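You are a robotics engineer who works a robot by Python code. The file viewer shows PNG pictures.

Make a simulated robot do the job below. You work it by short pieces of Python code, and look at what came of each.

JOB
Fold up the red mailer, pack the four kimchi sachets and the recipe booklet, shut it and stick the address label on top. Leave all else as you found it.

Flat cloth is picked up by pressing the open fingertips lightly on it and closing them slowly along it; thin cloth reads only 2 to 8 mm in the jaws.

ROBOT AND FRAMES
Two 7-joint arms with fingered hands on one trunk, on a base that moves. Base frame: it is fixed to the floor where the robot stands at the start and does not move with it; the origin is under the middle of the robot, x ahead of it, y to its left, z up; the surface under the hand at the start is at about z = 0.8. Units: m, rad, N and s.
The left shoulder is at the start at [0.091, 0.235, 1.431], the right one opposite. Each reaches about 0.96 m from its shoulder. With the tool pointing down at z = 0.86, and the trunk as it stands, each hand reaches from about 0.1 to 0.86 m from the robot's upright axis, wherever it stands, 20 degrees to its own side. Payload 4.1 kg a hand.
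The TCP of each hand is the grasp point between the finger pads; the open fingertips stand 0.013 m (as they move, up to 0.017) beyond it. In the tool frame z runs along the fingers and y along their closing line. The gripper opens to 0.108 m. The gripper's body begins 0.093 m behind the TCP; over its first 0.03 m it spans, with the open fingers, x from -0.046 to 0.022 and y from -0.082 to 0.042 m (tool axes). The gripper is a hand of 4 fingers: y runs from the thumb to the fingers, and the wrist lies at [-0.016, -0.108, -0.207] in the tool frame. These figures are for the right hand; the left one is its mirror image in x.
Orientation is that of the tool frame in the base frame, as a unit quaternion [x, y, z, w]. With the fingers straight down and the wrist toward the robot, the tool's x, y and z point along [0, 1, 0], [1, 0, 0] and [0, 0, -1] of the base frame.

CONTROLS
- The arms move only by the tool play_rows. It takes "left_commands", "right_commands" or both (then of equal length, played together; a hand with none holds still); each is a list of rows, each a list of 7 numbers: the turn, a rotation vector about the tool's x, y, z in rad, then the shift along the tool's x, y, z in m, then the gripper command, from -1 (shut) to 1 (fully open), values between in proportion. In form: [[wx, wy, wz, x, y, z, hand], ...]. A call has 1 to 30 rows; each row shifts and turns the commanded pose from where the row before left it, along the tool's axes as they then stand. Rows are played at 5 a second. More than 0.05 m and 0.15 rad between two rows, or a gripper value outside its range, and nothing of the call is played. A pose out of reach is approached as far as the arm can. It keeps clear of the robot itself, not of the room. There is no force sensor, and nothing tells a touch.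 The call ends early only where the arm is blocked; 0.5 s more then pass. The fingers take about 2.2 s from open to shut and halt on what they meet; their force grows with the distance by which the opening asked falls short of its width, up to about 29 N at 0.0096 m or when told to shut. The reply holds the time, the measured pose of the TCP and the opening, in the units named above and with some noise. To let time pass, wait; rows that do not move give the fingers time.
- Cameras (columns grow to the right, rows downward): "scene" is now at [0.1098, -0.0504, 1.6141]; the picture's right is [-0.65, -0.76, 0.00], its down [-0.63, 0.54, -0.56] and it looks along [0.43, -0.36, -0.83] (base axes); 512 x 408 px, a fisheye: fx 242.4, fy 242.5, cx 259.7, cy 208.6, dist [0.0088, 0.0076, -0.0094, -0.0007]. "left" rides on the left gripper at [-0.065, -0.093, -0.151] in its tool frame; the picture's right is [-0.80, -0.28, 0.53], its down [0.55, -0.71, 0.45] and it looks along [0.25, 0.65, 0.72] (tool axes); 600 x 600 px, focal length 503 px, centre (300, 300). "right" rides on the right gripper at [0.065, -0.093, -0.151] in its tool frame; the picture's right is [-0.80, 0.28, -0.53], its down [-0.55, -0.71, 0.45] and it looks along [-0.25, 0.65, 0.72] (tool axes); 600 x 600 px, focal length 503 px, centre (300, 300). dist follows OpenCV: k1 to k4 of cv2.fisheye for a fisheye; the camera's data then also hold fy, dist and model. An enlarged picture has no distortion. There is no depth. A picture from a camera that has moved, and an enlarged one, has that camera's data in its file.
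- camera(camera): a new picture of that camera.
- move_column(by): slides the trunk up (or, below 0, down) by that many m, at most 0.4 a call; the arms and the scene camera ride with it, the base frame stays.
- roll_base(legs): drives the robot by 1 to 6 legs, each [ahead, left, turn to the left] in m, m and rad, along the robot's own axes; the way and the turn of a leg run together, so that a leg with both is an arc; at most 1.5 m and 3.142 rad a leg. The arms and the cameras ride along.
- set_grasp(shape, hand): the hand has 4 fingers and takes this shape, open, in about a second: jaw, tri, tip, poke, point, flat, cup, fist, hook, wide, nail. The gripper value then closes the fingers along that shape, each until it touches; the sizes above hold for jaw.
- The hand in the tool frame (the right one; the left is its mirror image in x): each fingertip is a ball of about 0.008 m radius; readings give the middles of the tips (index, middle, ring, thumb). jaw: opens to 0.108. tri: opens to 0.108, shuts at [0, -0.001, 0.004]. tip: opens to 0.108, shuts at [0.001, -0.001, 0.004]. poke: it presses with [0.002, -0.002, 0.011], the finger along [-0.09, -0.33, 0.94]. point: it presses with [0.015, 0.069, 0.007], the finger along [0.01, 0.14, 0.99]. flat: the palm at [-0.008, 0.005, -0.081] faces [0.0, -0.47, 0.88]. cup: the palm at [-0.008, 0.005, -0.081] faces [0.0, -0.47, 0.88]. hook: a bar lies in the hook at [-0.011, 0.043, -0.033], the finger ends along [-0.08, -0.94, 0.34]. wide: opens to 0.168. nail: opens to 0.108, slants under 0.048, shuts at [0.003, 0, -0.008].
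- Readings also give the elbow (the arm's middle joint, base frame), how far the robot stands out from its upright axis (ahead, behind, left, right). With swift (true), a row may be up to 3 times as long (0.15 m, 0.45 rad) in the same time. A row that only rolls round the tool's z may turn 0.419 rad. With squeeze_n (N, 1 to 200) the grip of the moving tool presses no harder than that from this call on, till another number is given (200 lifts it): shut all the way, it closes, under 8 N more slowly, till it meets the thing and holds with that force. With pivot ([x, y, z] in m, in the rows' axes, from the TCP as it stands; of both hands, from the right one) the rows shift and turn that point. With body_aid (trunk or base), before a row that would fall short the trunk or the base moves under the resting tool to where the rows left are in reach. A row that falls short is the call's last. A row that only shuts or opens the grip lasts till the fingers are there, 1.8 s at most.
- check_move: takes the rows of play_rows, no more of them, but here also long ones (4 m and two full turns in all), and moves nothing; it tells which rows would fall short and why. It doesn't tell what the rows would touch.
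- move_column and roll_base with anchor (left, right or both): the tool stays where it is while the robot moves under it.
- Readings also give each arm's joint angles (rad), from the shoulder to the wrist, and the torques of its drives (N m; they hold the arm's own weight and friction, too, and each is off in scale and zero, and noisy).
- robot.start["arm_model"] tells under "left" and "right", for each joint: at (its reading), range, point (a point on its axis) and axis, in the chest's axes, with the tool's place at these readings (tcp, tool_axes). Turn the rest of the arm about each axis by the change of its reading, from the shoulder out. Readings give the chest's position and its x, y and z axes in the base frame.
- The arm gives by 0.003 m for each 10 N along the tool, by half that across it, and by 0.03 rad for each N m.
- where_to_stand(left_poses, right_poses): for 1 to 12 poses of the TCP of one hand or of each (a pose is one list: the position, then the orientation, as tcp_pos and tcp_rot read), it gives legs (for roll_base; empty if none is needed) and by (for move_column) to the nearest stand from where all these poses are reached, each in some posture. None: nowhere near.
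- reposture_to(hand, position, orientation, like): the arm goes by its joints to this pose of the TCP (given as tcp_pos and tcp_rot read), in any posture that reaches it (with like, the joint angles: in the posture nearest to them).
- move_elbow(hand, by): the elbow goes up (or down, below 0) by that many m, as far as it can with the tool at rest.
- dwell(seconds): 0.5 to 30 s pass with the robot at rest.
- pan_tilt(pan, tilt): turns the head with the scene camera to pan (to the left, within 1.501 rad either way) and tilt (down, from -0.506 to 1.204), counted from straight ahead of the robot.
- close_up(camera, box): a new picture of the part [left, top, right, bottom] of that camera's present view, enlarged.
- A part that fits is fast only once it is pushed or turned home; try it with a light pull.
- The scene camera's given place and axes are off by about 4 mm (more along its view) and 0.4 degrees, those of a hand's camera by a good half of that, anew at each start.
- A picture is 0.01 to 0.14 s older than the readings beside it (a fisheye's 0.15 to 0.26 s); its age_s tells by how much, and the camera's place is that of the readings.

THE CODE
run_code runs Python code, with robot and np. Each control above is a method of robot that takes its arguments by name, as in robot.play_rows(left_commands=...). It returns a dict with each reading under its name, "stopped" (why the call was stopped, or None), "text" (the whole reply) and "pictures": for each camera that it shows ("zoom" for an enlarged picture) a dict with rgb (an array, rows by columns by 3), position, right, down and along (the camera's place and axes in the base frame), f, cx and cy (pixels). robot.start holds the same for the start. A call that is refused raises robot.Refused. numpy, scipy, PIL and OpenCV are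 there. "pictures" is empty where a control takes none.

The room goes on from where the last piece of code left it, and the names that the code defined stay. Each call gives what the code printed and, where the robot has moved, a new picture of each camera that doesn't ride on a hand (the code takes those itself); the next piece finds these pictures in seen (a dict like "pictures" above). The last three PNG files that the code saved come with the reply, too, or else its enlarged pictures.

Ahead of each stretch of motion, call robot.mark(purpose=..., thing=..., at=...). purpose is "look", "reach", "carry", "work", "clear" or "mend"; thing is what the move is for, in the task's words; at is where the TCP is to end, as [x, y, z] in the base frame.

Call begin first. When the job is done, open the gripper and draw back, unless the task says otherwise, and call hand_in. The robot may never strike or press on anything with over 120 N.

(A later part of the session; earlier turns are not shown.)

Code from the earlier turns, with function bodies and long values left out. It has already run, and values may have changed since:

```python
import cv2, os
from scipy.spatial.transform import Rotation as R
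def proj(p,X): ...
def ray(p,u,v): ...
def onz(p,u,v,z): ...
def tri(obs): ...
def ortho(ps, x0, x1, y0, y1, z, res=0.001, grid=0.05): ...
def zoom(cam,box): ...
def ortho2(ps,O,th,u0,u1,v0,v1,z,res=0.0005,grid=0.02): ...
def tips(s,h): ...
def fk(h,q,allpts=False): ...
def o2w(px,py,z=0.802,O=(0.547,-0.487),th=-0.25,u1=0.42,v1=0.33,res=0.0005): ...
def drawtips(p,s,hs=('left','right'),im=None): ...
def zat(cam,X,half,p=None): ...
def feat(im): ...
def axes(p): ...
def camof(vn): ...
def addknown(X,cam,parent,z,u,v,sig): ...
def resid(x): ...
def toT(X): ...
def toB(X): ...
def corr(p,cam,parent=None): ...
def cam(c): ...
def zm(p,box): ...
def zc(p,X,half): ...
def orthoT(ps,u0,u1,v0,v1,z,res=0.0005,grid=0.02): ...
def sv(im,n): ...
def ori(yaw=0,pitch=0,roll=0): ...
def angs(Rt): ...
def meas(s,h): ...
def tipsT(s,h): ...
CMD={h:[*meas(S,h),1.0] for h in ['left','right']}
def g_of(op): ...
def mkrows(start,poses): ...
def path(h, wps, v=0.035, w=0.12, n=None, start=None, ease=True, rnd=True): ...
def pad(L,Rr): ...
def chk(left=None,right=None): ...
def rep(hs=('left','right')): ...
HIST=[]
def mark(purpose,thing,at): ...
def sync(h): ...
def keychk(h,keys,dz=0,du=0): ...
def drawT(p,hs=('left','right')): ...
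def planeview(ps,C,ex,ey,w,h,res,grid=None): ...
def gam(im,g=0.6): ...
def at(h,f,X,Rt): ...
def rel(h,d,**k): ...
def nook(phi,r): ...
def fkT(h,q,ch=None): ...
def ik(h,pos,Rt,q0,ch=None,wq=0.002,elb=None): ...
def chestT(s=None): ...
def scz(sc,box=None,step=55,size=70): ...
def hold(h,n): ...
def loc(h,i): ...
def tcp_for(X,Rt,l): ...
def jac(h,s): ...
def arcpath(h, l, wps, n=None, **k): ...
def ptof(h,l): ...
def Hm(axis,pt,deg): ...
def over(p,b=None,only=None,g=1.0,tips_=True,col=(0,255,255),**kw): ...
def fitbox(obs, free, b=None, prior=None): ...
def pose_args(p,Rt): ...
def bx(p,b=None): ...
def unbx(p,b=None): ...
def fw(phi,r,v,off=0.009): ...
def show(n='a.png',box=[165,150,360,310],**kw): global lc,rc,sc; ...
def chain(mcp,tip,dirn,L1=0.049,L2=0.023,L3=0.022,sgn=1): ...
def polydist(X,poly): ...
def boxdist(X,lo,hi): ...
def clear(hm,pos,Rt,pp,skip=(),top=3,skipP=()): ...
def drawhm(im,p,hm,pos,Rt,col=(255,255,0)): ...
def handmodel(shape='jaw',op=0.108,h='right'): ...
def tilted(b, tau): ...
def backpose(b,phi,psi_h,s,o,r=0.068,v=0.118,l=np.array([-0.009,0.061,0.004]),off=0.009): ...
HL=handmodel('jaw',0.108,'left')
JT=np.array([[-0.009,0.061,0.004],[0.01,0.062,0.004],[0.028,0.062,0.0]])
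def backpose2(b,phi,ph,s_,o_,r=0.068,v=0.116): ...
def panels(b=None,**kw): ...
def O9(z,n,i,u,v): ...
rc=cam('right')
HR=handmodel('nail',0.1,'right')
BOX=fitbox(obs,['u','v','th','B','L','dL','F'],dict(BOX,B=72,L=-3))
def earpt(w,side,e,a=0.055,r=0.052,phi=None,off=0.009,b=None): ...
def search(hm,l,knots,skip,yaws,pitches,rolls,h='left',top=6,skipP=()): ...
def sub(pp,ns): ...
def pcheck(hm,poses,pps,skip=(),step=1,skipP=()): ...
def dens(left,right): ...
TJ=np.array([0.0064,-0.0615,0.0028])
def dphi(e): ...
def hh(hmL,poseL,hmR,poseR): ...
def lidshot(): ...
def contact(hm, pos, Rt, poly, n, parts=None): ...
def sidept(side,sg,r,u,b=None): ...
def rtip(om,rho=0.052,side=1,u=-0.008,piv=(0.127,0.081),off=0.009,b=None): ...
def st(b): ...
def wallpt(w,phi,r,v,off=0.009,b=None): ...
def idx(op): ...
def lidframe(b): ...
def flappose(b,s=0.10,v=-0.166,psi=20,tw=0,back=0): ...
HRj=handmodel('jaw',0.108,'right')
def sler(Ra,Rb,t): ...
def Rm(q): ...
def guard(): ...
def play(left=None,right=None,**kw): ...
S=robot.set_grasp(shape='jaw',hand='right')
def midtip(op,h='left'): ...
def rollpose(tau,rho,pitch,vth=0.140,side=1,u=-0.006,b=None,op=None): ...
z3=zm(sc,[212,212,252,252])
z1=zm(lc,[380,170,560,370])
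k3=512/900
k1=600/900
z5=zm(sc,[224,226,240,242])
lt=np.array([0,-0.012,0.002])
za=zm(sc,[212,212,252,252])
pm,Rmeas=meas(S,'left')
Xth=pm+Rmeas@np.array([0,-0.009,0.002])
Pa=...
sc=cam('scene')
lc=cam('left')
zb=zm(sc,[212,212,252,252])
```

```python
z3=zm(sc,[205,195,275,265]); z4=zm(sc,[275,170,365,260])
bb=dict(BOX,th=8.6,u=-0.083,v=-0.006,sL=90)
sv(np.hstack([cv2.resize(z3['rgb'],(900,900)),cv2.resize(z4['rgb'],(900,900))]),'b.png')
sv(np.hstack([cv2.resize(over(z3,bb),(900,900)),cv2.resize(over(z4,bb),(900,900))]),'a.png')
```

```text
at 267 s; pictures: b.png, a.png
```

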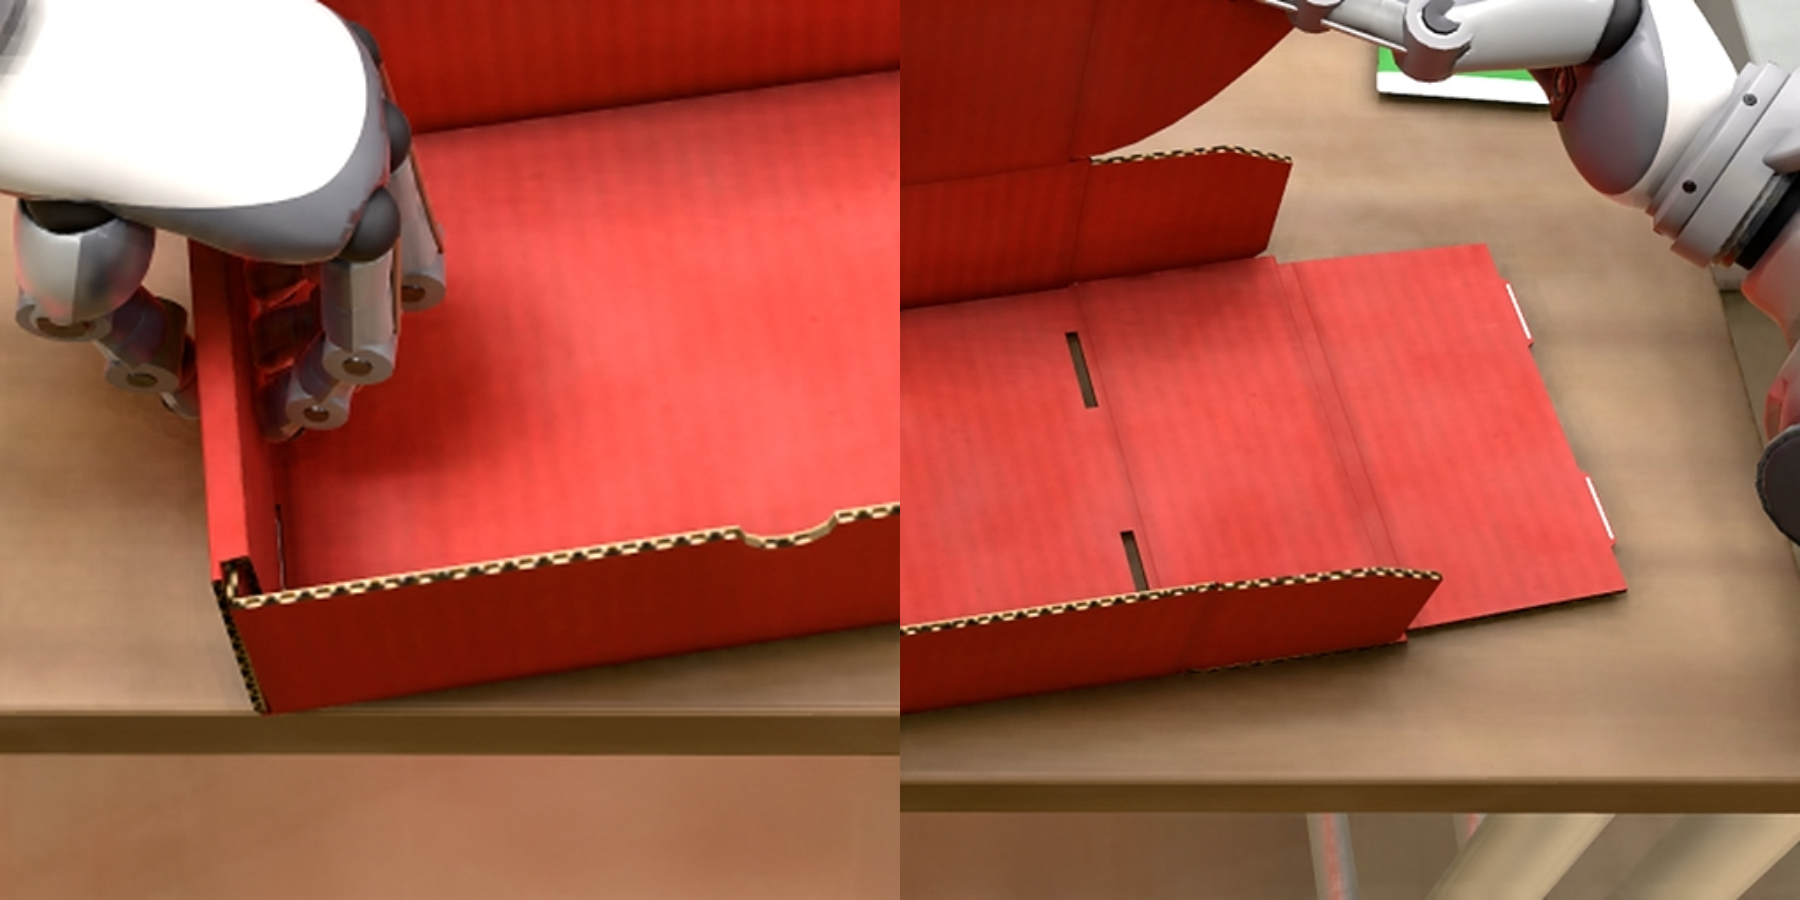

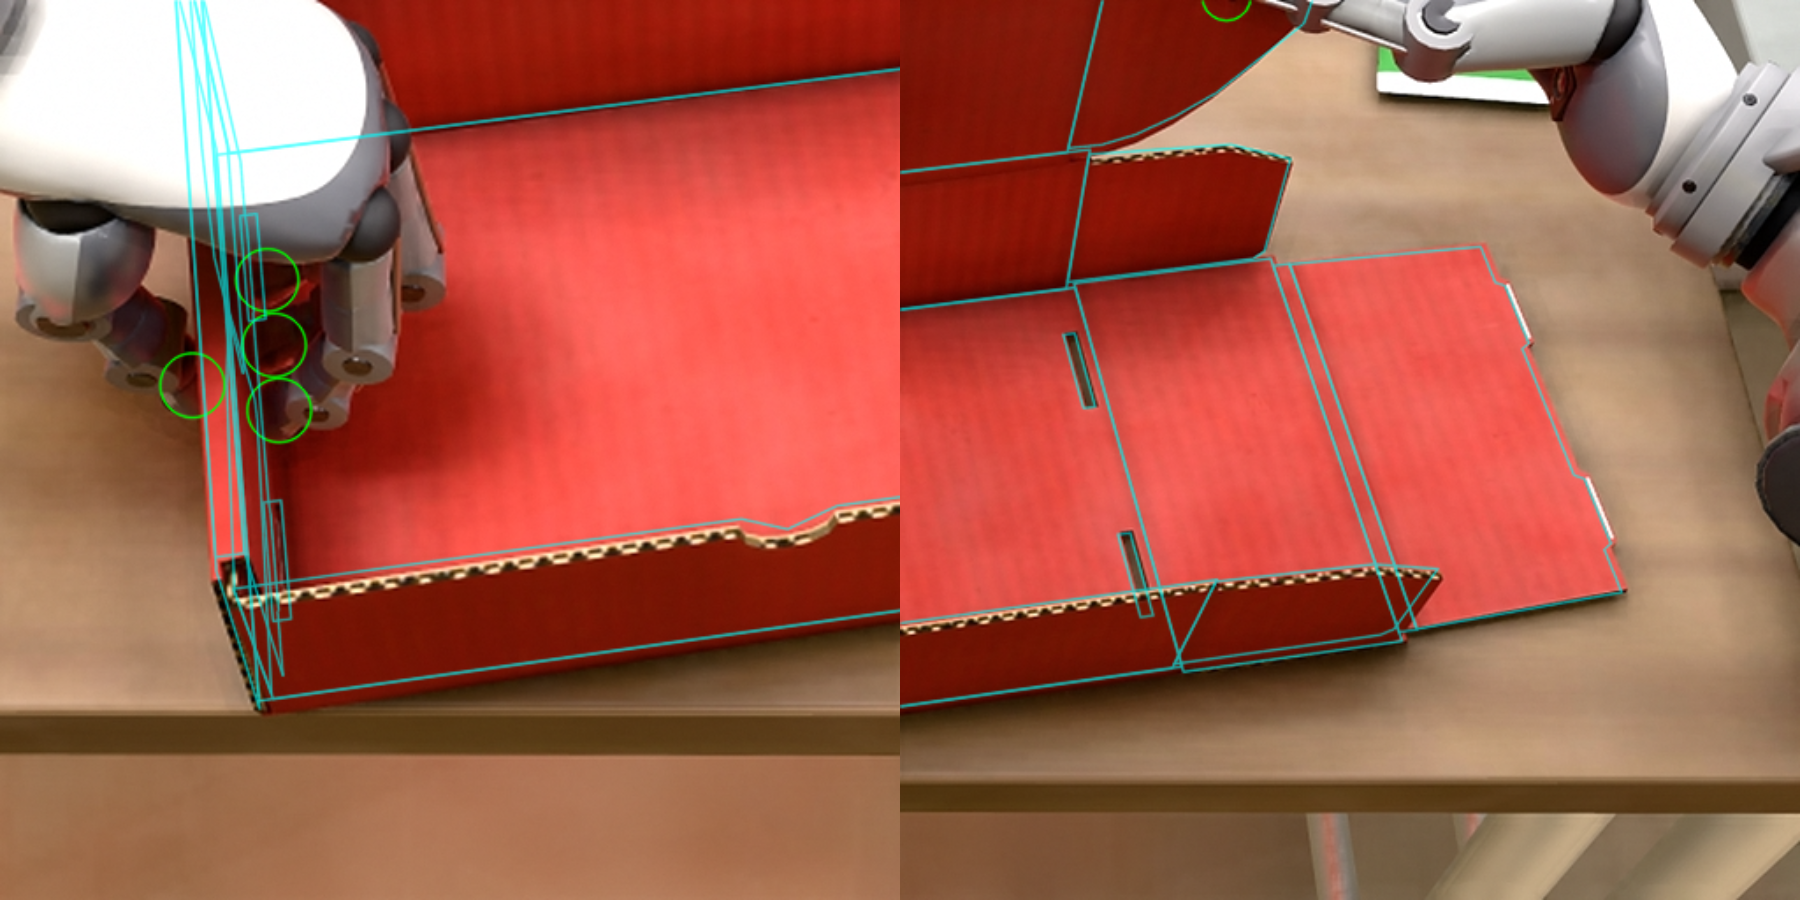

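```python
BOX.update(bb); BOX.update(F=84,B=89,L=3,dR=6)
BT=dict(BOX,u=-0.125,v=0.025,th=-3,B=86,L=2,dR=2)
# left holder
for vf in (0.03,0.04,0.05):
    for p_ in (0,-4,-8):
        Rt=ori(BT['th']-90,p_,0); pos=bx([0.0,vf,0.0095],BT)-Rt@JT[1]
        print(vf,p_,[c_ for c_ in clear(HL,pos,Rt,sub(panels(BT),['sL','aL','bL','dL','L','F','B']),top=4) if c_[2]!='table'][:2],(unbx(pos+Rt@TJ,BT)*1000).round(0))
es=[0,20,45,70,90,110,137]
def earknots(w,b,a=0.058,r=0.05,**kw):
    out=[]
    for e in es:
        ph=90 if e<75 else (87 if e<100 else 84)
        b_=dict(b,**{w:ph,'e'+w+'R':e},**kw); pp=panels(b_)
        out.append((earpt(w,-1,e,a=(0.066 if e<30 and w=='B' else a),r=r,b=b_),{k_:v_ for k_,v_ in pp.items() if k_ in('F','B','L','T','dR','eFR','eBR','base','sR','bR')}))
    return out
HP=handmodel('point',0.1,'right'); IP=np.array([0.015,0.068,-0.001]); IJ=np.array([0.009,0.061,0.004])
for nm,hm_,l_ in (('jaw',HRj,IJ),('point',HP,IP),('nail',HR,np.array([0.001,0.0615,0.004]))):
    for w,kw in (('B',{}),('F',dict(eBR=71))):
        r_=search(hm_,l_,earknots(w,BT,**kw),skip=('i2',),yaws=range(15,121,15),pitches=range(0,61,15),rolls=(-15,0,15,30,45),h='right',top=4)
        print(nm,w,r_)
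```

```text
0.03 0 [(-7.7, 't0', 'aL'), (-7.7, 't0', 'sL')] [ -4. 154.  11.]
0.03 -4 [(-9.5, 't0', 'aL'), (-9.5, 't0', 'sL')] [ -4. 153.  19.]
0.03 -8 [(-10.7, 't0', 'aL'), (-10.7, 't0', 'sL')] [ -4. 152.  28.]
0.04 0 [(2.0, 't0', 'aL'), (2.0, 't0', 'sL')] [ -4. 164.  11.]
0.04 -4 [(-0.1, 't0', 'aL'), (-0.1, 't0', 'sL')] [ -4. 163.  19.]
0.04 -8 [(-1.8, 't0', 'aL'), (-1.8, 't0', 'sL')] [ -4. 162.  28.]
0.05 0 [(11.2, 't0', 'aL'), (11.2, 't0', 'sL')] [ -4. 174.  11.]
0.05 -4 [(8.7, 't0', 'aL'), (8.7, 't0', 'sL')] [ -4. 173.  19.]
0.05 -8 [(6.7, 't0', 'aL'), (6.7, 't0', 'sL')] [ -4. 172.  28.]
jaw B [((1.8, 'i1', 'eBR'), (30, 15, 15)), ((0.3, 'i1', 'eBR'), (30, 0, 45)), ((-0.3, 'i1', 'eBR'), (30, 0, 30)), ((-1.0, 'i1', 'eBR'), (30, 0, 15))]
jaw F [((-4.6, 'm2', 'eFR'), (15, 30, 45)), ((-5.0, 'i0', 'F'), (15, 45, 45)), ((-5.1, 'm2', 'eFR'), (60, 15, 15)), ((-5.1, 'i1', 'eFR'), (60, 30, 30))]
point B [((5.9, 'i1', 'eBR'), (30, 0, 45)), ((5.7, 'i1', 'eBR'), (75, 30, 30)), ((5.3, 'i1', 'eBR'), (60, 30, 45)), ((5.1, 'i1', 'eBR'), (45, 15, 45))]
point F [((4.9, 'i1', 'eFR'), (45, 30, 15)), ((4.1, 'i1', 'eFR'), (60, 30, 0)), ((4.0, 't2', 'F'), (30, 30, 30)), ((3.7, 'm1', 'F'), (15, 15, 30))]
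nail B [((5.4, 'i1', 'eBR'), (30, 0, 45)), ((4.8, 'i1', 'eBR'), (45, 15, 45)), ((3.8, 'i1', 'eBR'), (30, 0, 30)), ((2.9, 'i1', 'eBR'), (45, 0, 15))]
nail F [((6.6, 'i1', 'eFR'), (45, 45, 30)), ((5.0, 'i1', 'eFR'), (45, 30, 15)), ((4.5, 'm1', 'F'), (45, 45, 45)), ((3.8, 'i1', 'eFR'), (90, 15, -15))]
at 267 s; pictures: none, as the robot has not moved
```

```python
pc,Rc_,gc=CMD['right']
R1=[(pc,Rc_,g_of(0.03))]+path('right',[(pc-0.075*Rc_[:,2],Rc_,g_of(0.07))],start=(pc,Rc_,g_of(0.03)),n=5)
mark('clear','mailer lid flap',R1[-1][0])
play(right=R1,quiet=True)
def carrybox(h,b0,b1,n,dz=0):
    pm,Rm_=meas(S,h); Rcmd=CMD[h][1]; loc_=unbx(pm,b0); out=[]
    for t in np.linspace(0,1,n+1)[1:]:
        s=t*t*(3-2*t); b_=dict(b0,**{k_:b0[k_]+s*(b1[k_]-b0[k_]) for k_ in ('u','v','th')})
        out.append((bx(loc_,b_)+[0,0,dz],R.from_euler('Z',b_['th']-b0['th'],degrees=True).as_matrix()@Rcmd,CMD[h][2]))
    return out
Lp=carrybox('left',BOX,BT,9,dz=-0.001)
Re=ori(45,15,45); IN=np.array([0.001,0.0615,0.004])
Xpre=bx([0.105,-0.255,0.085],BT)
R2=arcpath('right',IN,[(Xpre,Re,1.0)],n=9)
bs=[dict(BOX,**{k_:BOX[k_]+s*(BT[k_]-BOX[k_]) for k_ in ('u','v','th')}) for s in [t*t*(3-2*t) for t in np.linspace(0,1,10)[1:]]]
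pcheck(HRj,R2,[panels(b_) for b_ in bs])
assert min(clear(HRj,p[0],p[1],panels(b_),top=1)[0][0] for p,b_ in zip(R2,bs))>10
mark('carry','mailer',Lp[-1][0])
play(left=Lp,right=R2)
BOX=dict(BT)
S=robot.set_grasp(shape='nail',hand='right'); CMD['right'][2]=1.0
show('a.png',box=[170,130,360,310])
```

```text
[(65.3, 'i2', 'dR'), (61.1, 'i2', 'dR'), (59.2, 'i2', 'dR'), (59.3, 'i2', 'dR'), (62.1, 'i2', 'dR'), (66.6, 'm2', 'eBR'), (60.5, 'i2', 'eBR'), (52.7, 'i2', 'eBR'), (50.4, 't2', 'table')]
left tcp [-124.3  147.7   34.3] err [ 1.5 -3.1  2.3] ang [-93.7  -4.7   0.2] rerr 0.010 open 0.0118 jaw
   tips [[-134.2, 137.1, 30.9], [-114.6, 137.3, 32.6], [-97.4, 137.2, 35.1], [-124.4, 155.9, 33.9]]
   q [0.737, 0.942, -1.166, 1.7, -1.567, 0.878, 2.176] elbow [-0.28  0.51  0.33]
   tau [15.92, 9.37, 7.41, 1.62, 0.25, 0.47, -0.2]
right tcp [ -81.6 -272.    76.1] err [0.1 0.4 0.3] ang [45.5 15.2 45.1] rerr 0.006 open 0.1035 jaw
   tips [[-38.1, -230.7, 91.4], [-28.7, -240.4, 77.6], [-17.5, -250.6, 67.0], [-128.3, -309.0, 58.5]]
   q [0.88, 1.264, -1.81, 1.595, 0.353, 0.696, 1.461] elbow [-0.32 -0.56  0.43]
   tau [14.85, 12.77, 6.25, 1.73, 0.11, 1.02, 0.05]
t 273.2 chest [-0.587  0.003  0.491]
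at 274 s; pictures: scene, a.png
```

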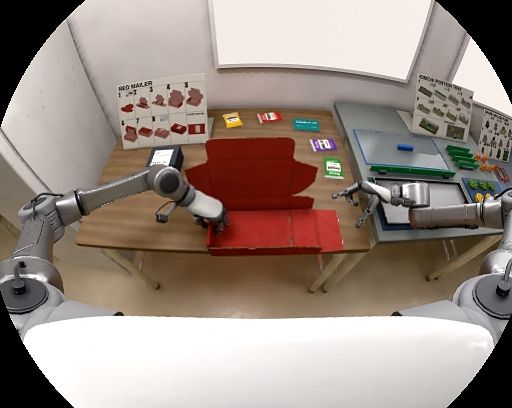

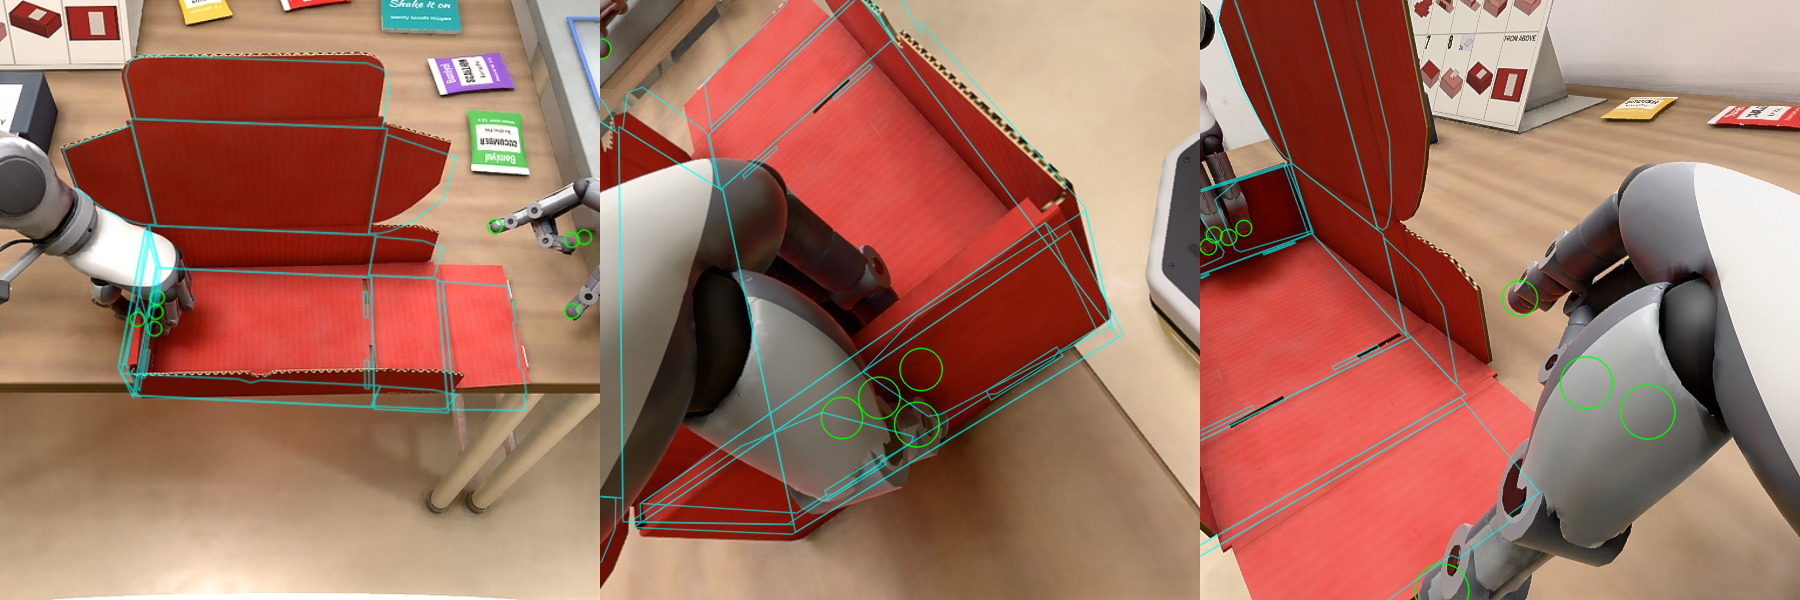

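```python
z3=zm(sc,[200,200,270,270]); z4=zm(sc,[275,190,355,270])
bb=dict(BOX,th=0.8,u=-0.116,v=0.021)
sv(np.hstack([cv2.resize(over(z3,bb),(900,900)),cv2.resize(over(z4,bb),(900,900))]),'a.png')
```

```text
at 274 s; pictures: a.png
```

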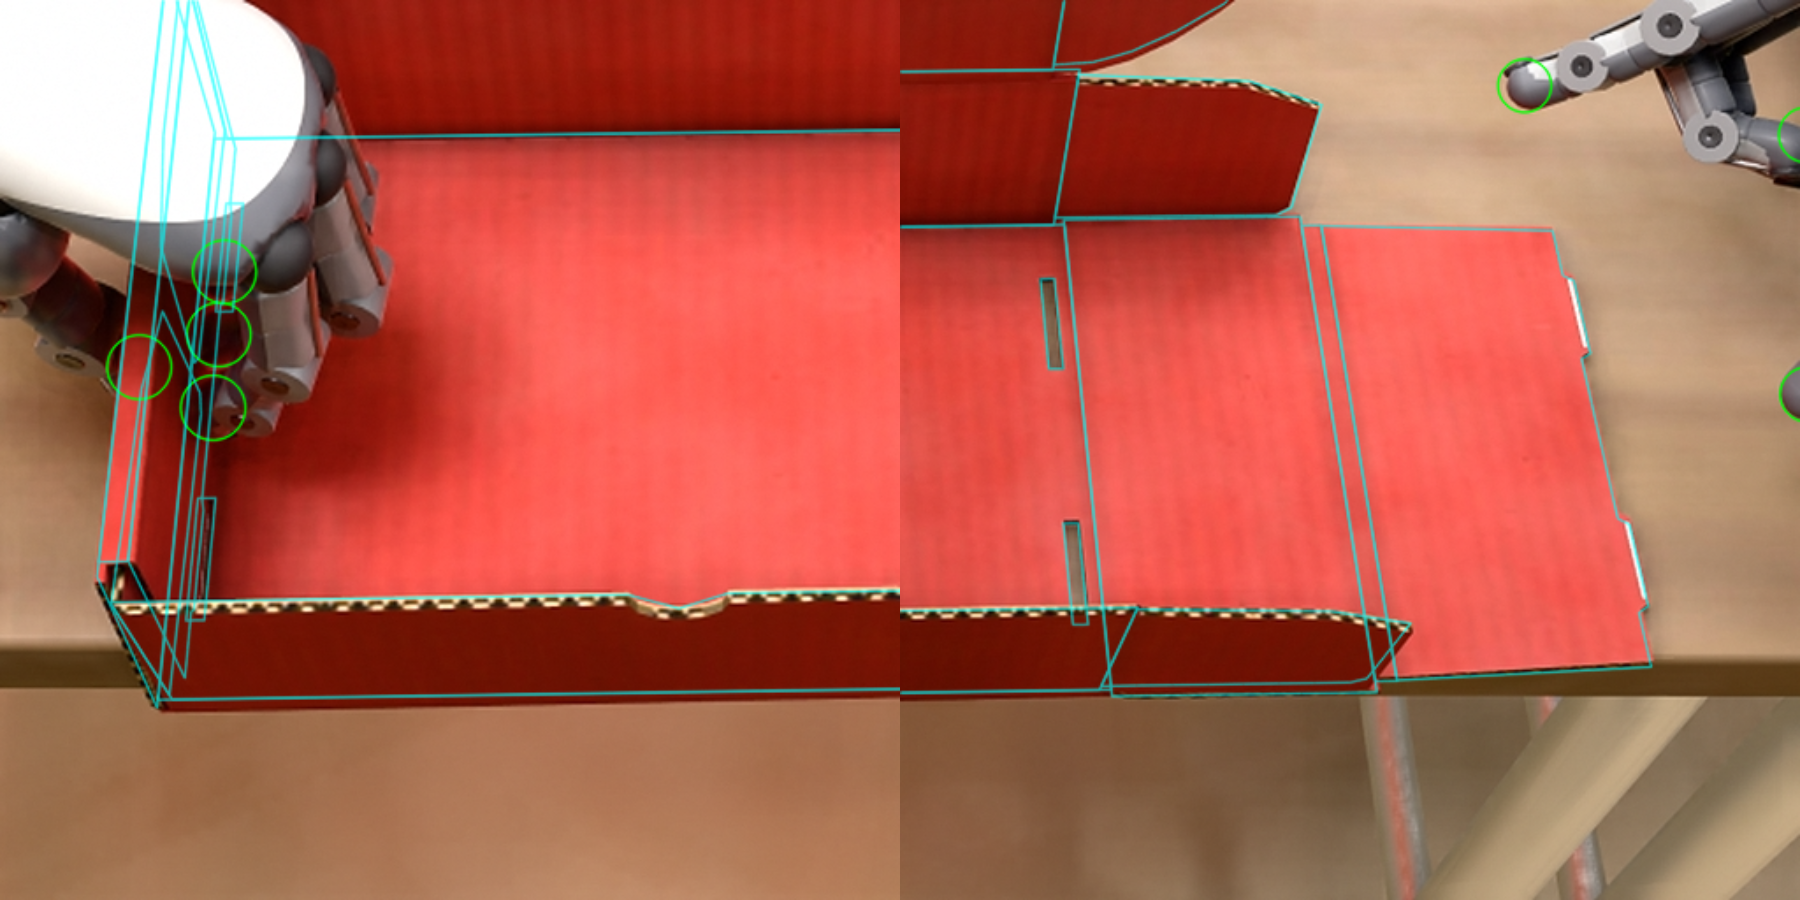

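```python
BOX.update(bb); BT=dict(BOX,th=-3.6,u=-0.128,v=0.024)
Lp=carrybox('left',BOX,BT,5,dz=0.0)
play(left=Lp,quiet=True)
BOX=dict(BT)
Rh=ori(BOX['th']-90,-2,0); ph_=bx([0.0,0.047,0.0095],BOX)-Rh@JT[1]
pc,Rc_,gc=CMD['left']
L2=[(pc,Rc_,g_of(0.025))]+path('left',[(pc*0.5+ph_*0.5+[0,0,0.008],sler(Rc_,Rh,0.6),g_of(0.08)),(ph_+[0,0,0.008],Rh,1.0)],start=(pc,Rc_,g_of(0.025)),n=8,ease=False)+[(ph_-[0,0,0.002],Rh,1.0),(ph_-[0,0,0.007],Rh,1.0)]
mark('reach','mailer base (hold it down)',L2[-1][0])
play(left=L2+[L2[-1]])
show('a.png',box=[170,130,360,310])
z3=zm(sc,[200,200,270,270]); z4=zm(sc,[275,190,355,270]); z2=zm(rc,[0,100,200,300])
sv(np.hstack([cv2.resize(over(z3),(900,900)),cv2.resize(over(z4),(900,900))]),'b.png')
sv(np.hstack([cv2.resize(gam(z3['rgb'],0.7),(900,900)),cv2.resize(gam(z2['rgb'],0.6),(900,900))]),'c.png')
```

```text
left tcp [-128.2  133.1   13.7] err [ 3.  -0.1  5. ] ang [-93.4  -1.    0.4] rerr 0.019 open 0.1029 jaw
   tips [[-141.0, 70.7, 9.0], [-121.8, 72.8, 9.9], [-104.2, 69.4, 13.5], [-117.9, 194.0, 13.7]]
   q [0.679, 0.902, -1.154, 1.656, -1.534, 0.824, 2.094] elbow [-0.29  0.5   0.31]
   tau [13.81, 5.92, 5.08, 1.86, -0.2, 0.16, -0.16]
t 279.3 chest [-0.588  0.005  0.49 ]
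at 279 s; pictures: scene, a.png, b.png, c.png
```

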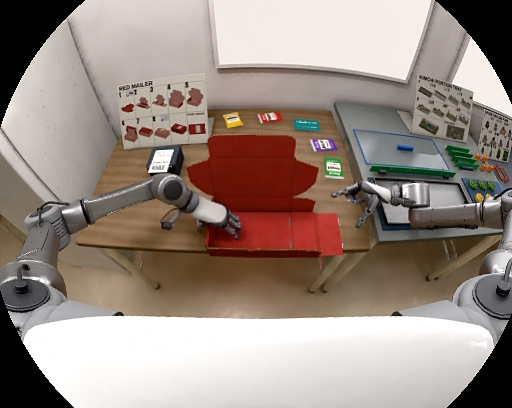

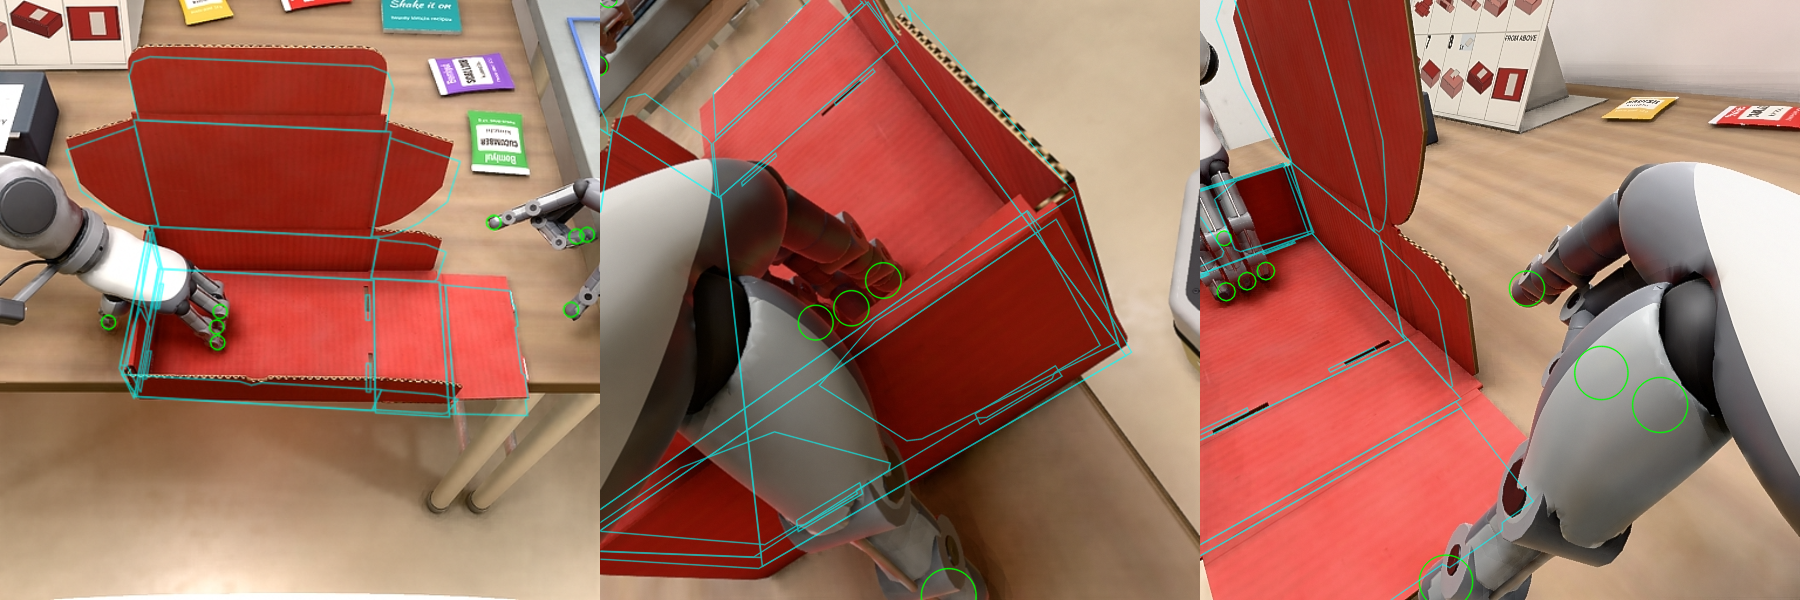

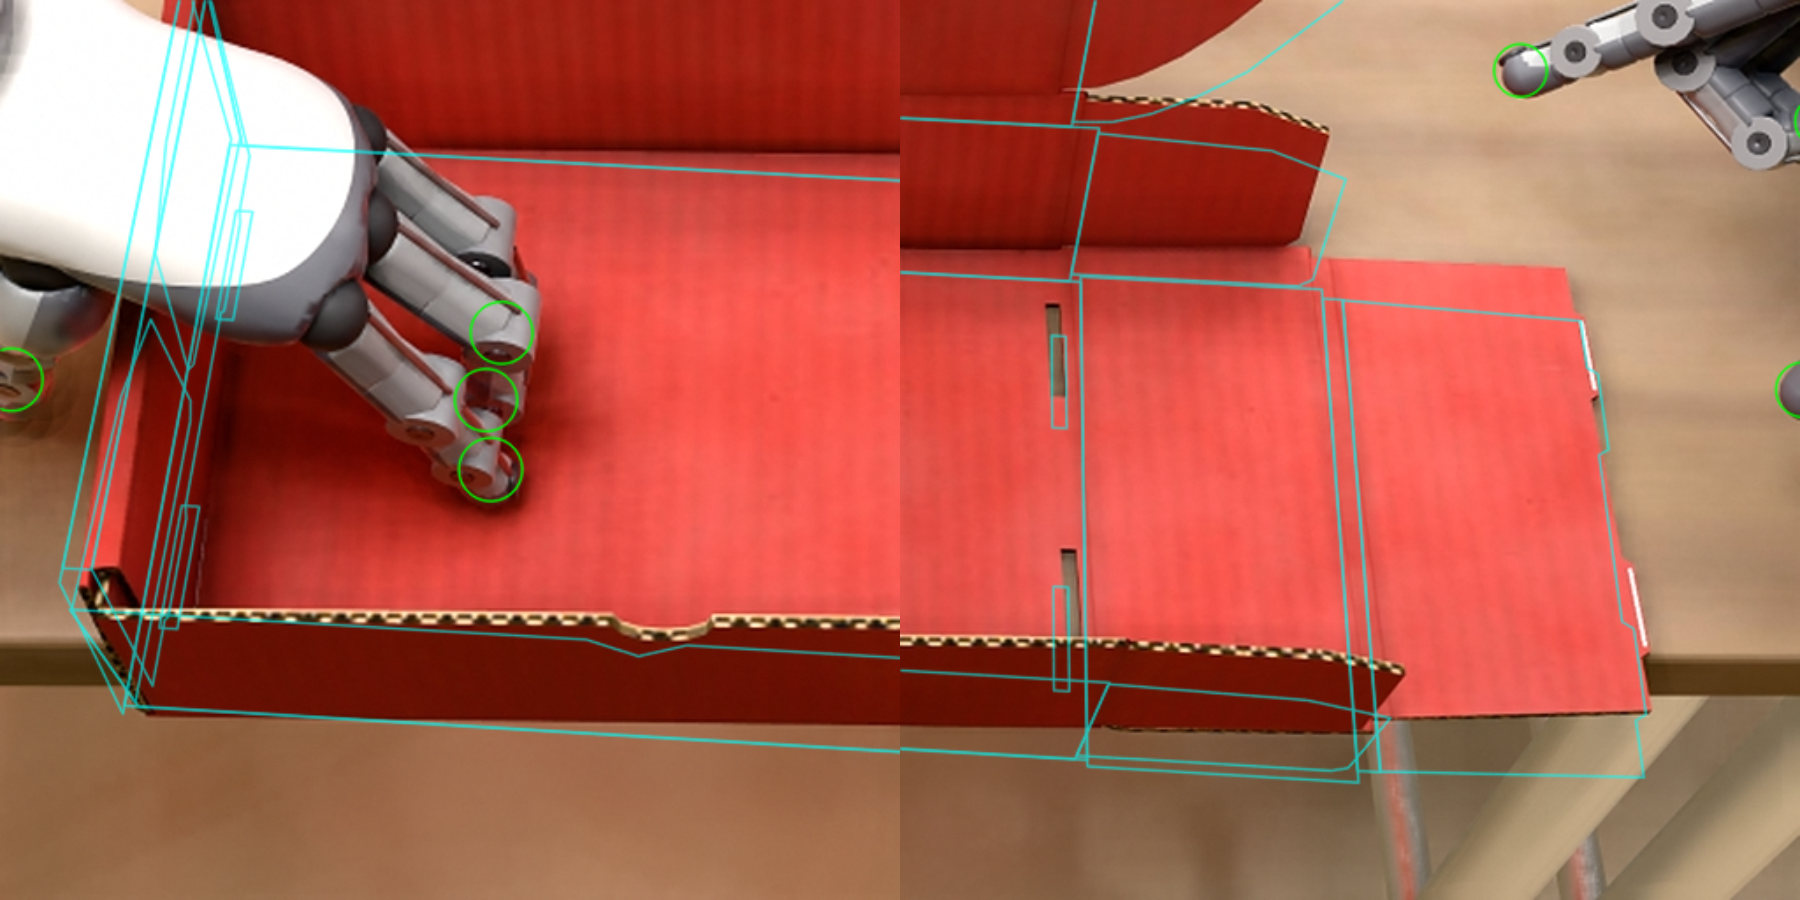

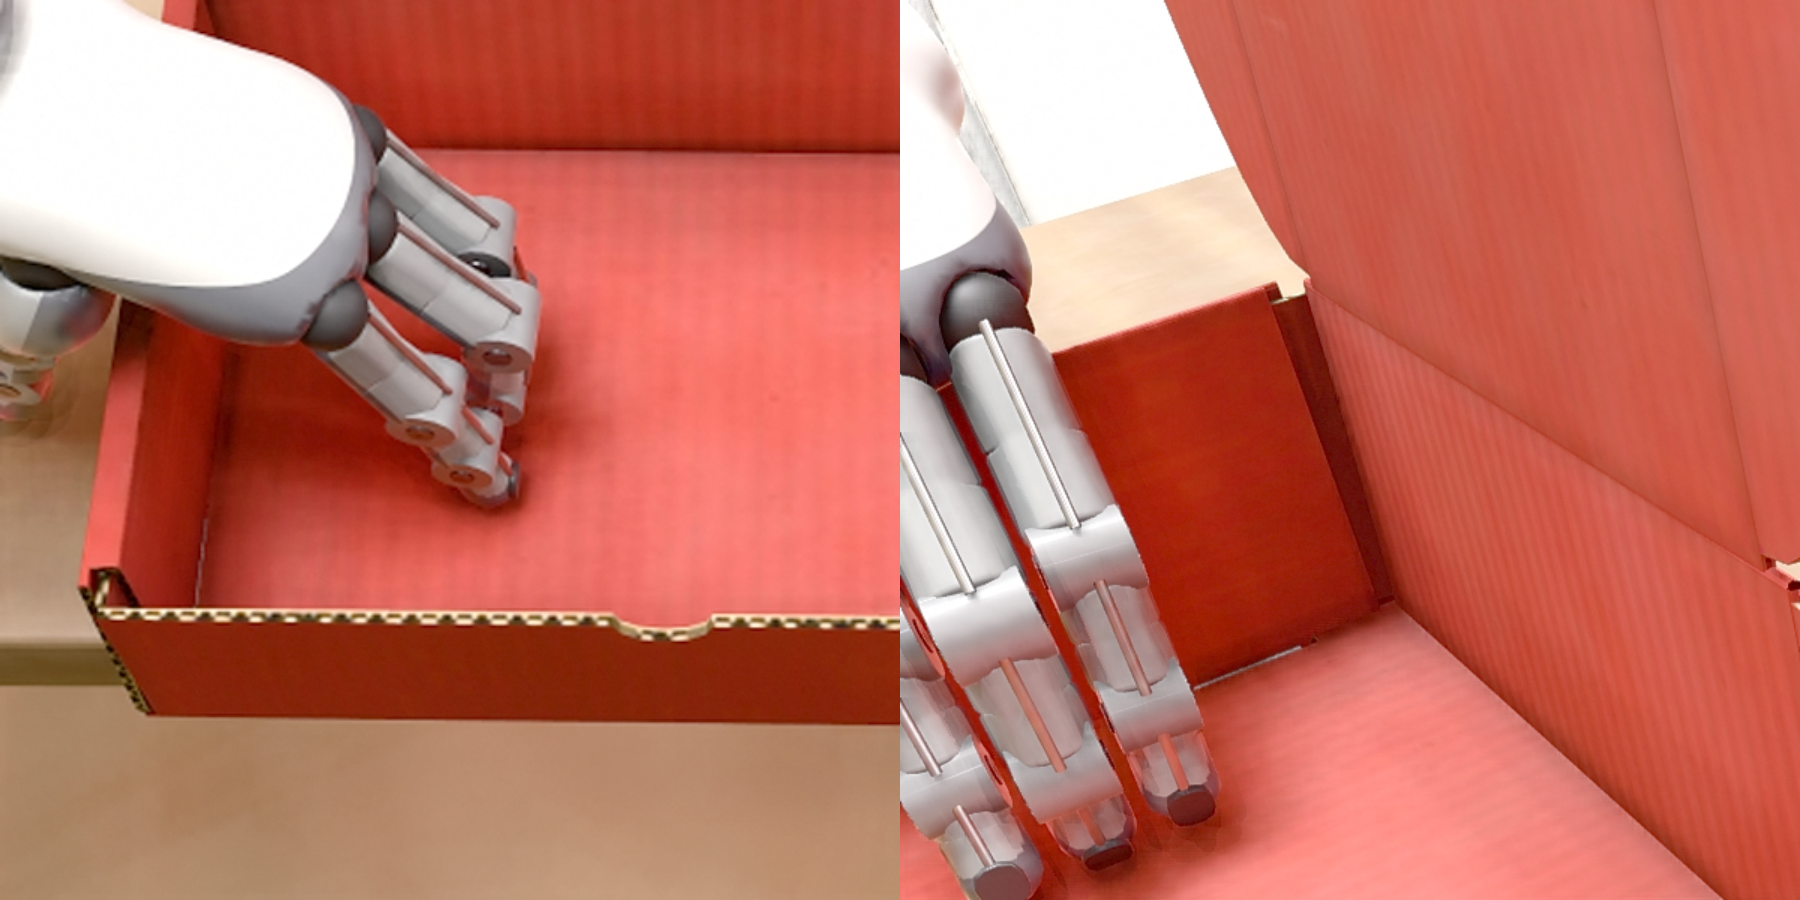

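```python
k3=512/900
obs=[(z4,'bR',1,749*k3,711*k3),(z4,'bR',10,665*k3,267*k3),(z4,'sR',2,410*k3,248*k3),(z4,'slotRb',1,146*k3,305*k3),(z4,'eBR',3,428*k3,130*k3),(z4,'eFR',3,504*k3,668*k3),(z4,'F',5,228*k3,642*k3),(z4,'B',2,186*k3,92*k3),(z3,'sL',0,148*k3,714*k3),(z3,'F',1,100*k3,613*k3),(rc,'eBR',3,279,286),(rc,'eBR',4,250,253),(rc,'sR',2,282,388)]
b2=fitbox(obs,['u','v','th','F','B','eBR','eFR'],dict(BOX,th=-1,u=-0.121))
BOX.update({k_:b2[k_] for k_ in ('u','v','th','F','B')})
def sweep(w,Rt,b,a=0.058,r=0.05,emax=141,n=12,start=None):
    wps=[]
    for e in [0,20,45,70,90,110,125,emax]:
        ph=90 if e<75 else (87 if e<100 else 84)
        if e==0: ph=b[w]
        wps.append((earpt(w,-1,e,a=(0.066 if e<30 and w=='B' else a),r=r,phi=ph,b=b),Rt,1.0))
    return wps
for w,kw in (('B',{}),('F',dict(eBR=71))):
    print(w,search(HR,IN,earknots(w,BOX,**kw),skip=('i2',),yaws=range(35,66,10),pitches=range(10,46,7),rolls=(15,25,35,45),h='right',top=8))
```

```text
{'u': -0.1221, 'v': 0.0221, 'th': -0.9, 'F': 83.7, 'B': 83.8, 'eBR': -5.6, 'eFR': -0.6} res mm [0.9 0.5 0.2 0.4 5.4 0.7 0.5 1.5 0.7 0.9 3.2 3.6 2.6]
B [((6.1, 'i1', 'eBR'), (55, 17, 45)), ((5.5, 'i1', 'eBR'), (45, 10, 45)), ((4.3, 'i1', 'eBR'), (55, 17, 35)), ((4.1, 'i1', 'eBR'), (55, 10, 25)), ((4.0, 'i1', 'eBR'), (45, 10, 35)), ((3.8, 'i1', 'eBR'), (45, 17, 45)), ((3.0, 'palm', 'dR'), (65, 10, 15)), ((2.9, 't2', 'bR'), (55, 24, 45))]
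F [((6.0, 'i1', 'eFR'), (45, 38, 25)), ((4.9, 'i1', 'eFR'), (35, 24, 25)), ((4.9, 'i1', 'eFR'), (45, 45, 25)), ((4.9, 'i1', 'eFR'), (55, 45, 25)), ((4.7, 'i1', 'eFR'), (45, 24, 15)), ((4.5, 'i1', 'eFR'), (45, 38, 35)), ((4.5, 'm1', 'F'), (45, 45, 35)), ((4.4, 'i1', 'eFR'), (45, 31, 25))]
at 279 s; pictures: none, as the robot has not moved
```

```python
Re=ori(50,14,45)
W=sweep('B',Re,BOX)
app=[(bx([0.113,-0.222,0.062]),Re,1.0),(bx([0.110,-0.194,0.053]),Re,1.0)]
A=arcpath('right',IN,app,n=5)
B_=arcpath('right',IN,W,n=14,start=A[-1])
back=[(earpt('B',-1,e,a=0.058,r=0.05,phi=85),Re,1.0) for e in (120,100,80,62)]+[(bx([0.02,-0.185,0.062]),Re,1.0)]
C_=arcpath('right',IN,back,n=8,start=B_[-1])
pcheck(HR,A,panels()); print([hh(HL,meas(S,'left'),HR,p) for p in B_[::3]])
mark('reach','mailer right back ear',A[-1][0]); play(right=A,quiet=True)
mark('work','mailer right back ear',B_[-1][0]); play(right=B_+[B_[-1]])
s1=cam('scene'); z1=zm(s1,[260,185,340,265]); r1=cam('right')
play(right=C_,quiet=True)
show('a.png',box=[170,130,360,310],eBR=70)
sv(np.hstack([cv2.resize(over(z1,eBR=138),(600,600)),over(r1,eBR=138),cv2.resize(over(zm(sc,[260,185,340,265]),eBR=70),(600,600))]),'b.png')
```

```text
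[(42.5, 'i2', 'eBR'), (29.6, 'i2', 'eBR'), (21.8, 'i2', 'eBR'), (12.4, 'i2', 'eBR'), (11.4, 'i2', 'eBR')]
[239, 226, 194, 154, 121]
right tcp [-124.8 -104.6   48.6] err [0.  1.9 1.8] ang [50.7 14.4 45.1] rerr 0.009 open 0.0979 nail
   tips [[-86.9, -69.5, 53.7], [-103.5, -143.9, 75.9], [-94.6, -158.9, 68.6], [-167.5, -146.4, 31.7]]
   q [0.817, 1.056, -1.709, 1.803, 0.354, 0.319, 1.381] elbow [-0.29 -0.53  0.37]
   tau [15.62, 9.4, 6.99, 4.57, -0.36, 0.92, -0.01]
t 285.0 chest [-0.588  0.004  0.491]
at 287 s; pictures: scene, a.png, b.png
```

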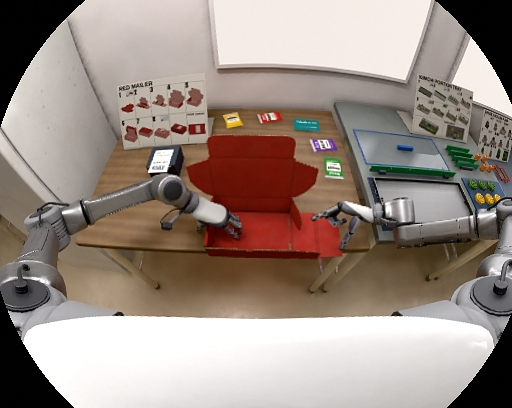

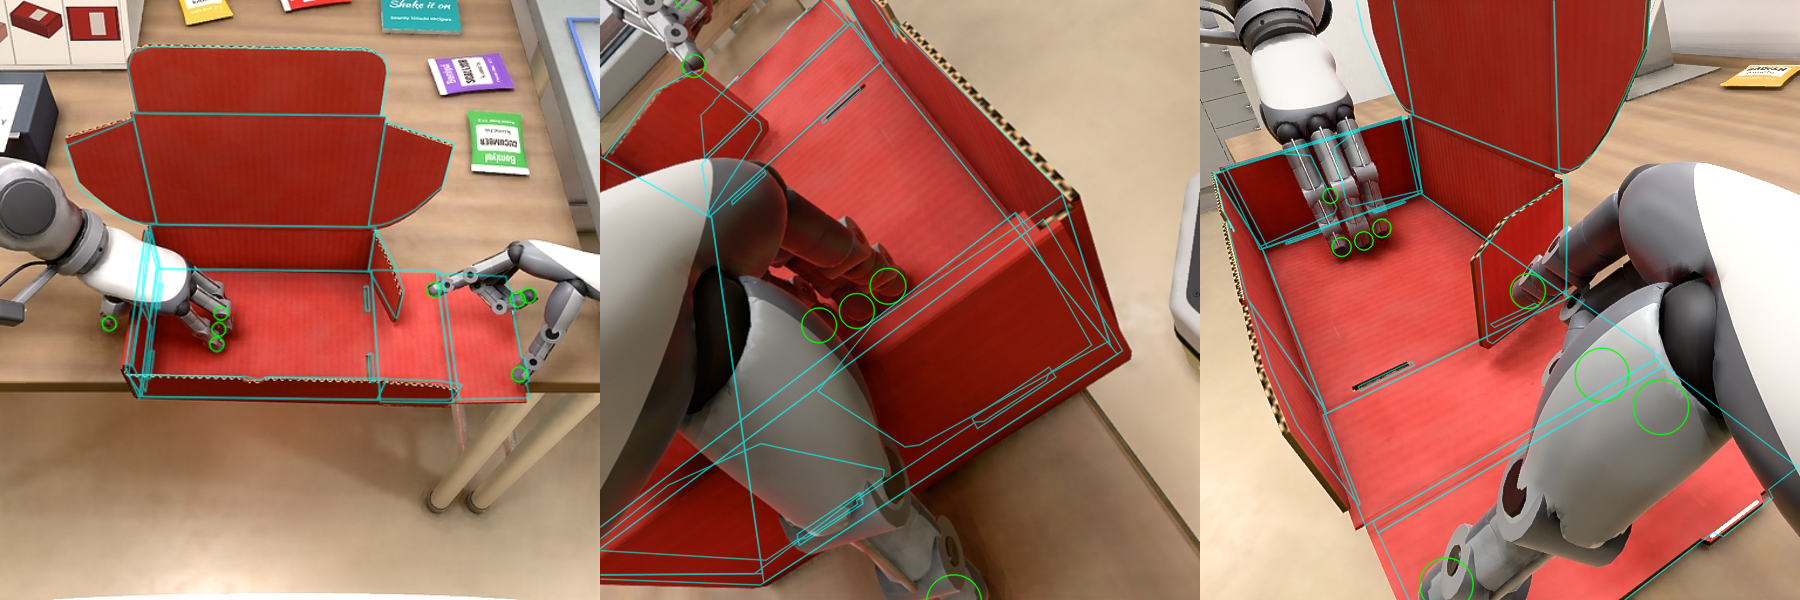

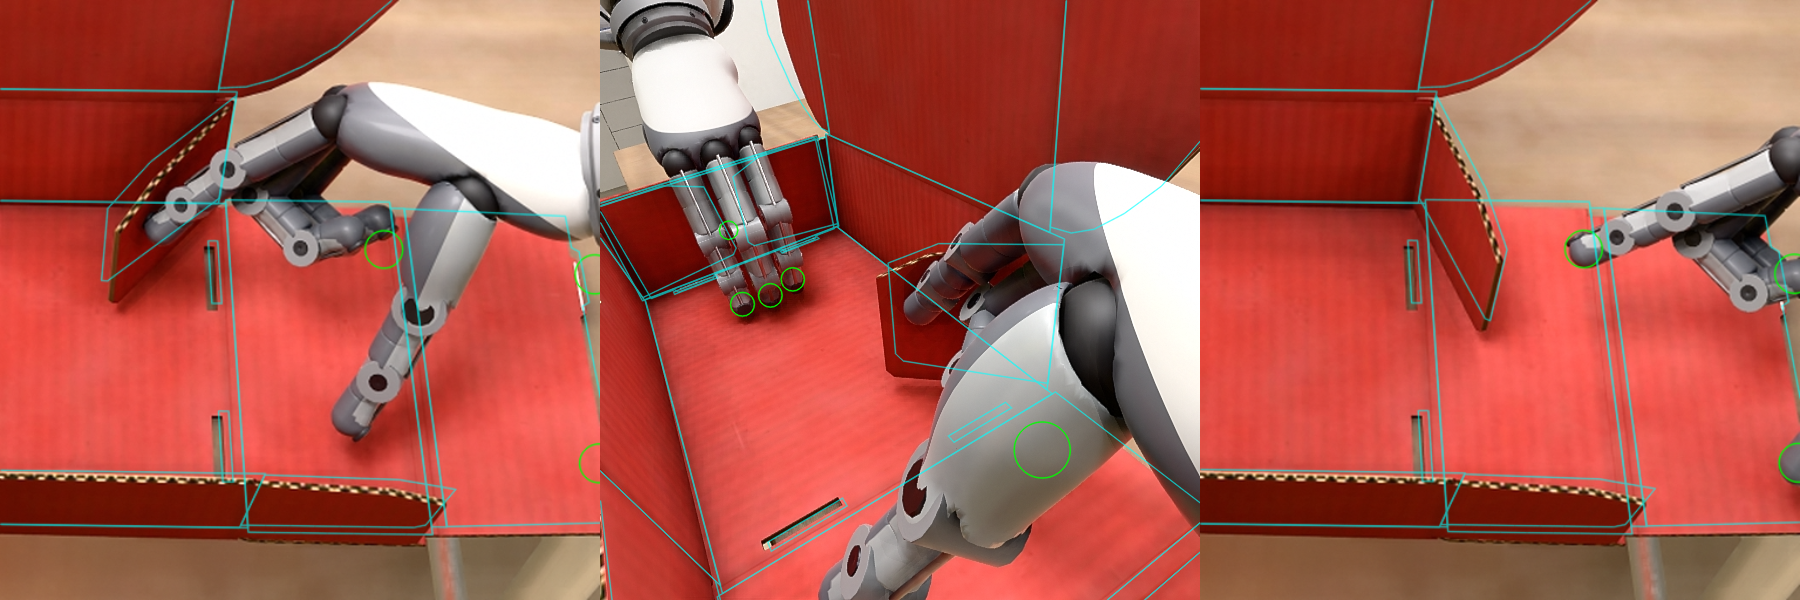

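```python
BOX.update(u=-0.1245,v=0.0245,th=-1.4,eBR=70)
Rf=ori(45,36,24)
W=sweep('F',Rf,BOX,emax=148,a=0.056)
app=[(bx([-0.02,-0.2,0.098]),sler(Re,Rf,0.4),1.0),(bx([-0.095,-0.195,0.105]),Rf,1.0),(bx([-0.118,-0.186,0.08]),Rf,1.0),(bx([-0.108,-0.182,0.052]),Rf,1.0)]
A=arcpath('right',IN,app,n=11)
pcheck(HR,A,panels())
B_=arcpath('right',IN,W,n=14,start=A[-1])
back=[(earpt('F',-1,e,a=0.056,r=0.05,phi=85),Rf,1.0) for e in (120,100,80,62)]+[(bx([-0.05,-0.20,0.066]),Rf,1.0)]
C_=arcpath('right',IN,back,n=8,start=B_[-1])
chk(right=A+B_+C_)
print(min(clear(HR,p[0],p[1],panels(),top=1)[0] for p in A))
```

```text
[(29.8, 't2', 'bR'), (35.8, 't2', 'bR'), (46.8, 't2', 'bR'), (56.3, 'i2', 'eFR'), (41.1, 'i2', 'eFR'), (29.5, 'i2', 'eFR'), (25.1, 'i2', 'eFR'), (21.4, 'i2', 'eFR'), (22.7, 'i2', 'eFR'), (16.9, 'i2', 'eFR'), (15.4, 'i2', 'eFR')]
every row is in reach
right fingertips at the last pose, as now bent (base frame): [[0.33, -0.616, 0.869], [0.263, -0.669, 0.87], [0.265, -0.688, 0.867], [0.233, -0.648, 0.801]]
(15.4, 'i2', 'eFR')
at 287 s; pictures: scene
```

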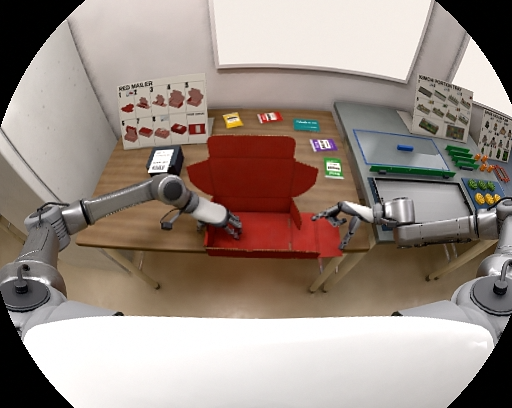

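```python
mark('reach','mailer right front ear',A[-1][0]); play(right=A,quiet=True)
mark('work','mailer right front ear',B_[-1][0]); play(right=B_+[B_[-1]])
s1=cam('scene'); z1=over(zm(s1,[260,190,340,270]),eFR=138); r1=over(cam('right'),eFR=138)
play(right=C_,quiet=True)
BOX.update(eFR=70)
show('a.png',box=[170,130,360,310])
z4=zm(sc,[270,190,350,270])
sv(np.hstack([cv2.resize(z1,(600,600)),r1,cv2.resize(over(z4),(600,600))]),'b.png')
```

```text
right tcp [-221.1  -85.6   25.9] err [ 0.1 -0.5  1.7] ang [45.2 36.  24.2] rerr 0.005 open 0.0986 nail
   tips [[-176.9, -58.5, 56.1], [-227.1, -127.0, 57.3], [-220.8, -144.5, 54.0], [-261.9, -114.3, -11.2]]
   q [-0.227, 0.764, -0.831, 2.124, 0.298, -0.084, 0.449] elbow [-0.58 -0.48  0.2 ]
   tau [2.51, 6.84, 1.82, 9.6, -0.89, 1.06, -0.01]
t 293.6 chest [-0.59   0.004  0.491]
at 296 s; pictures: scene, a.png, b.png
```

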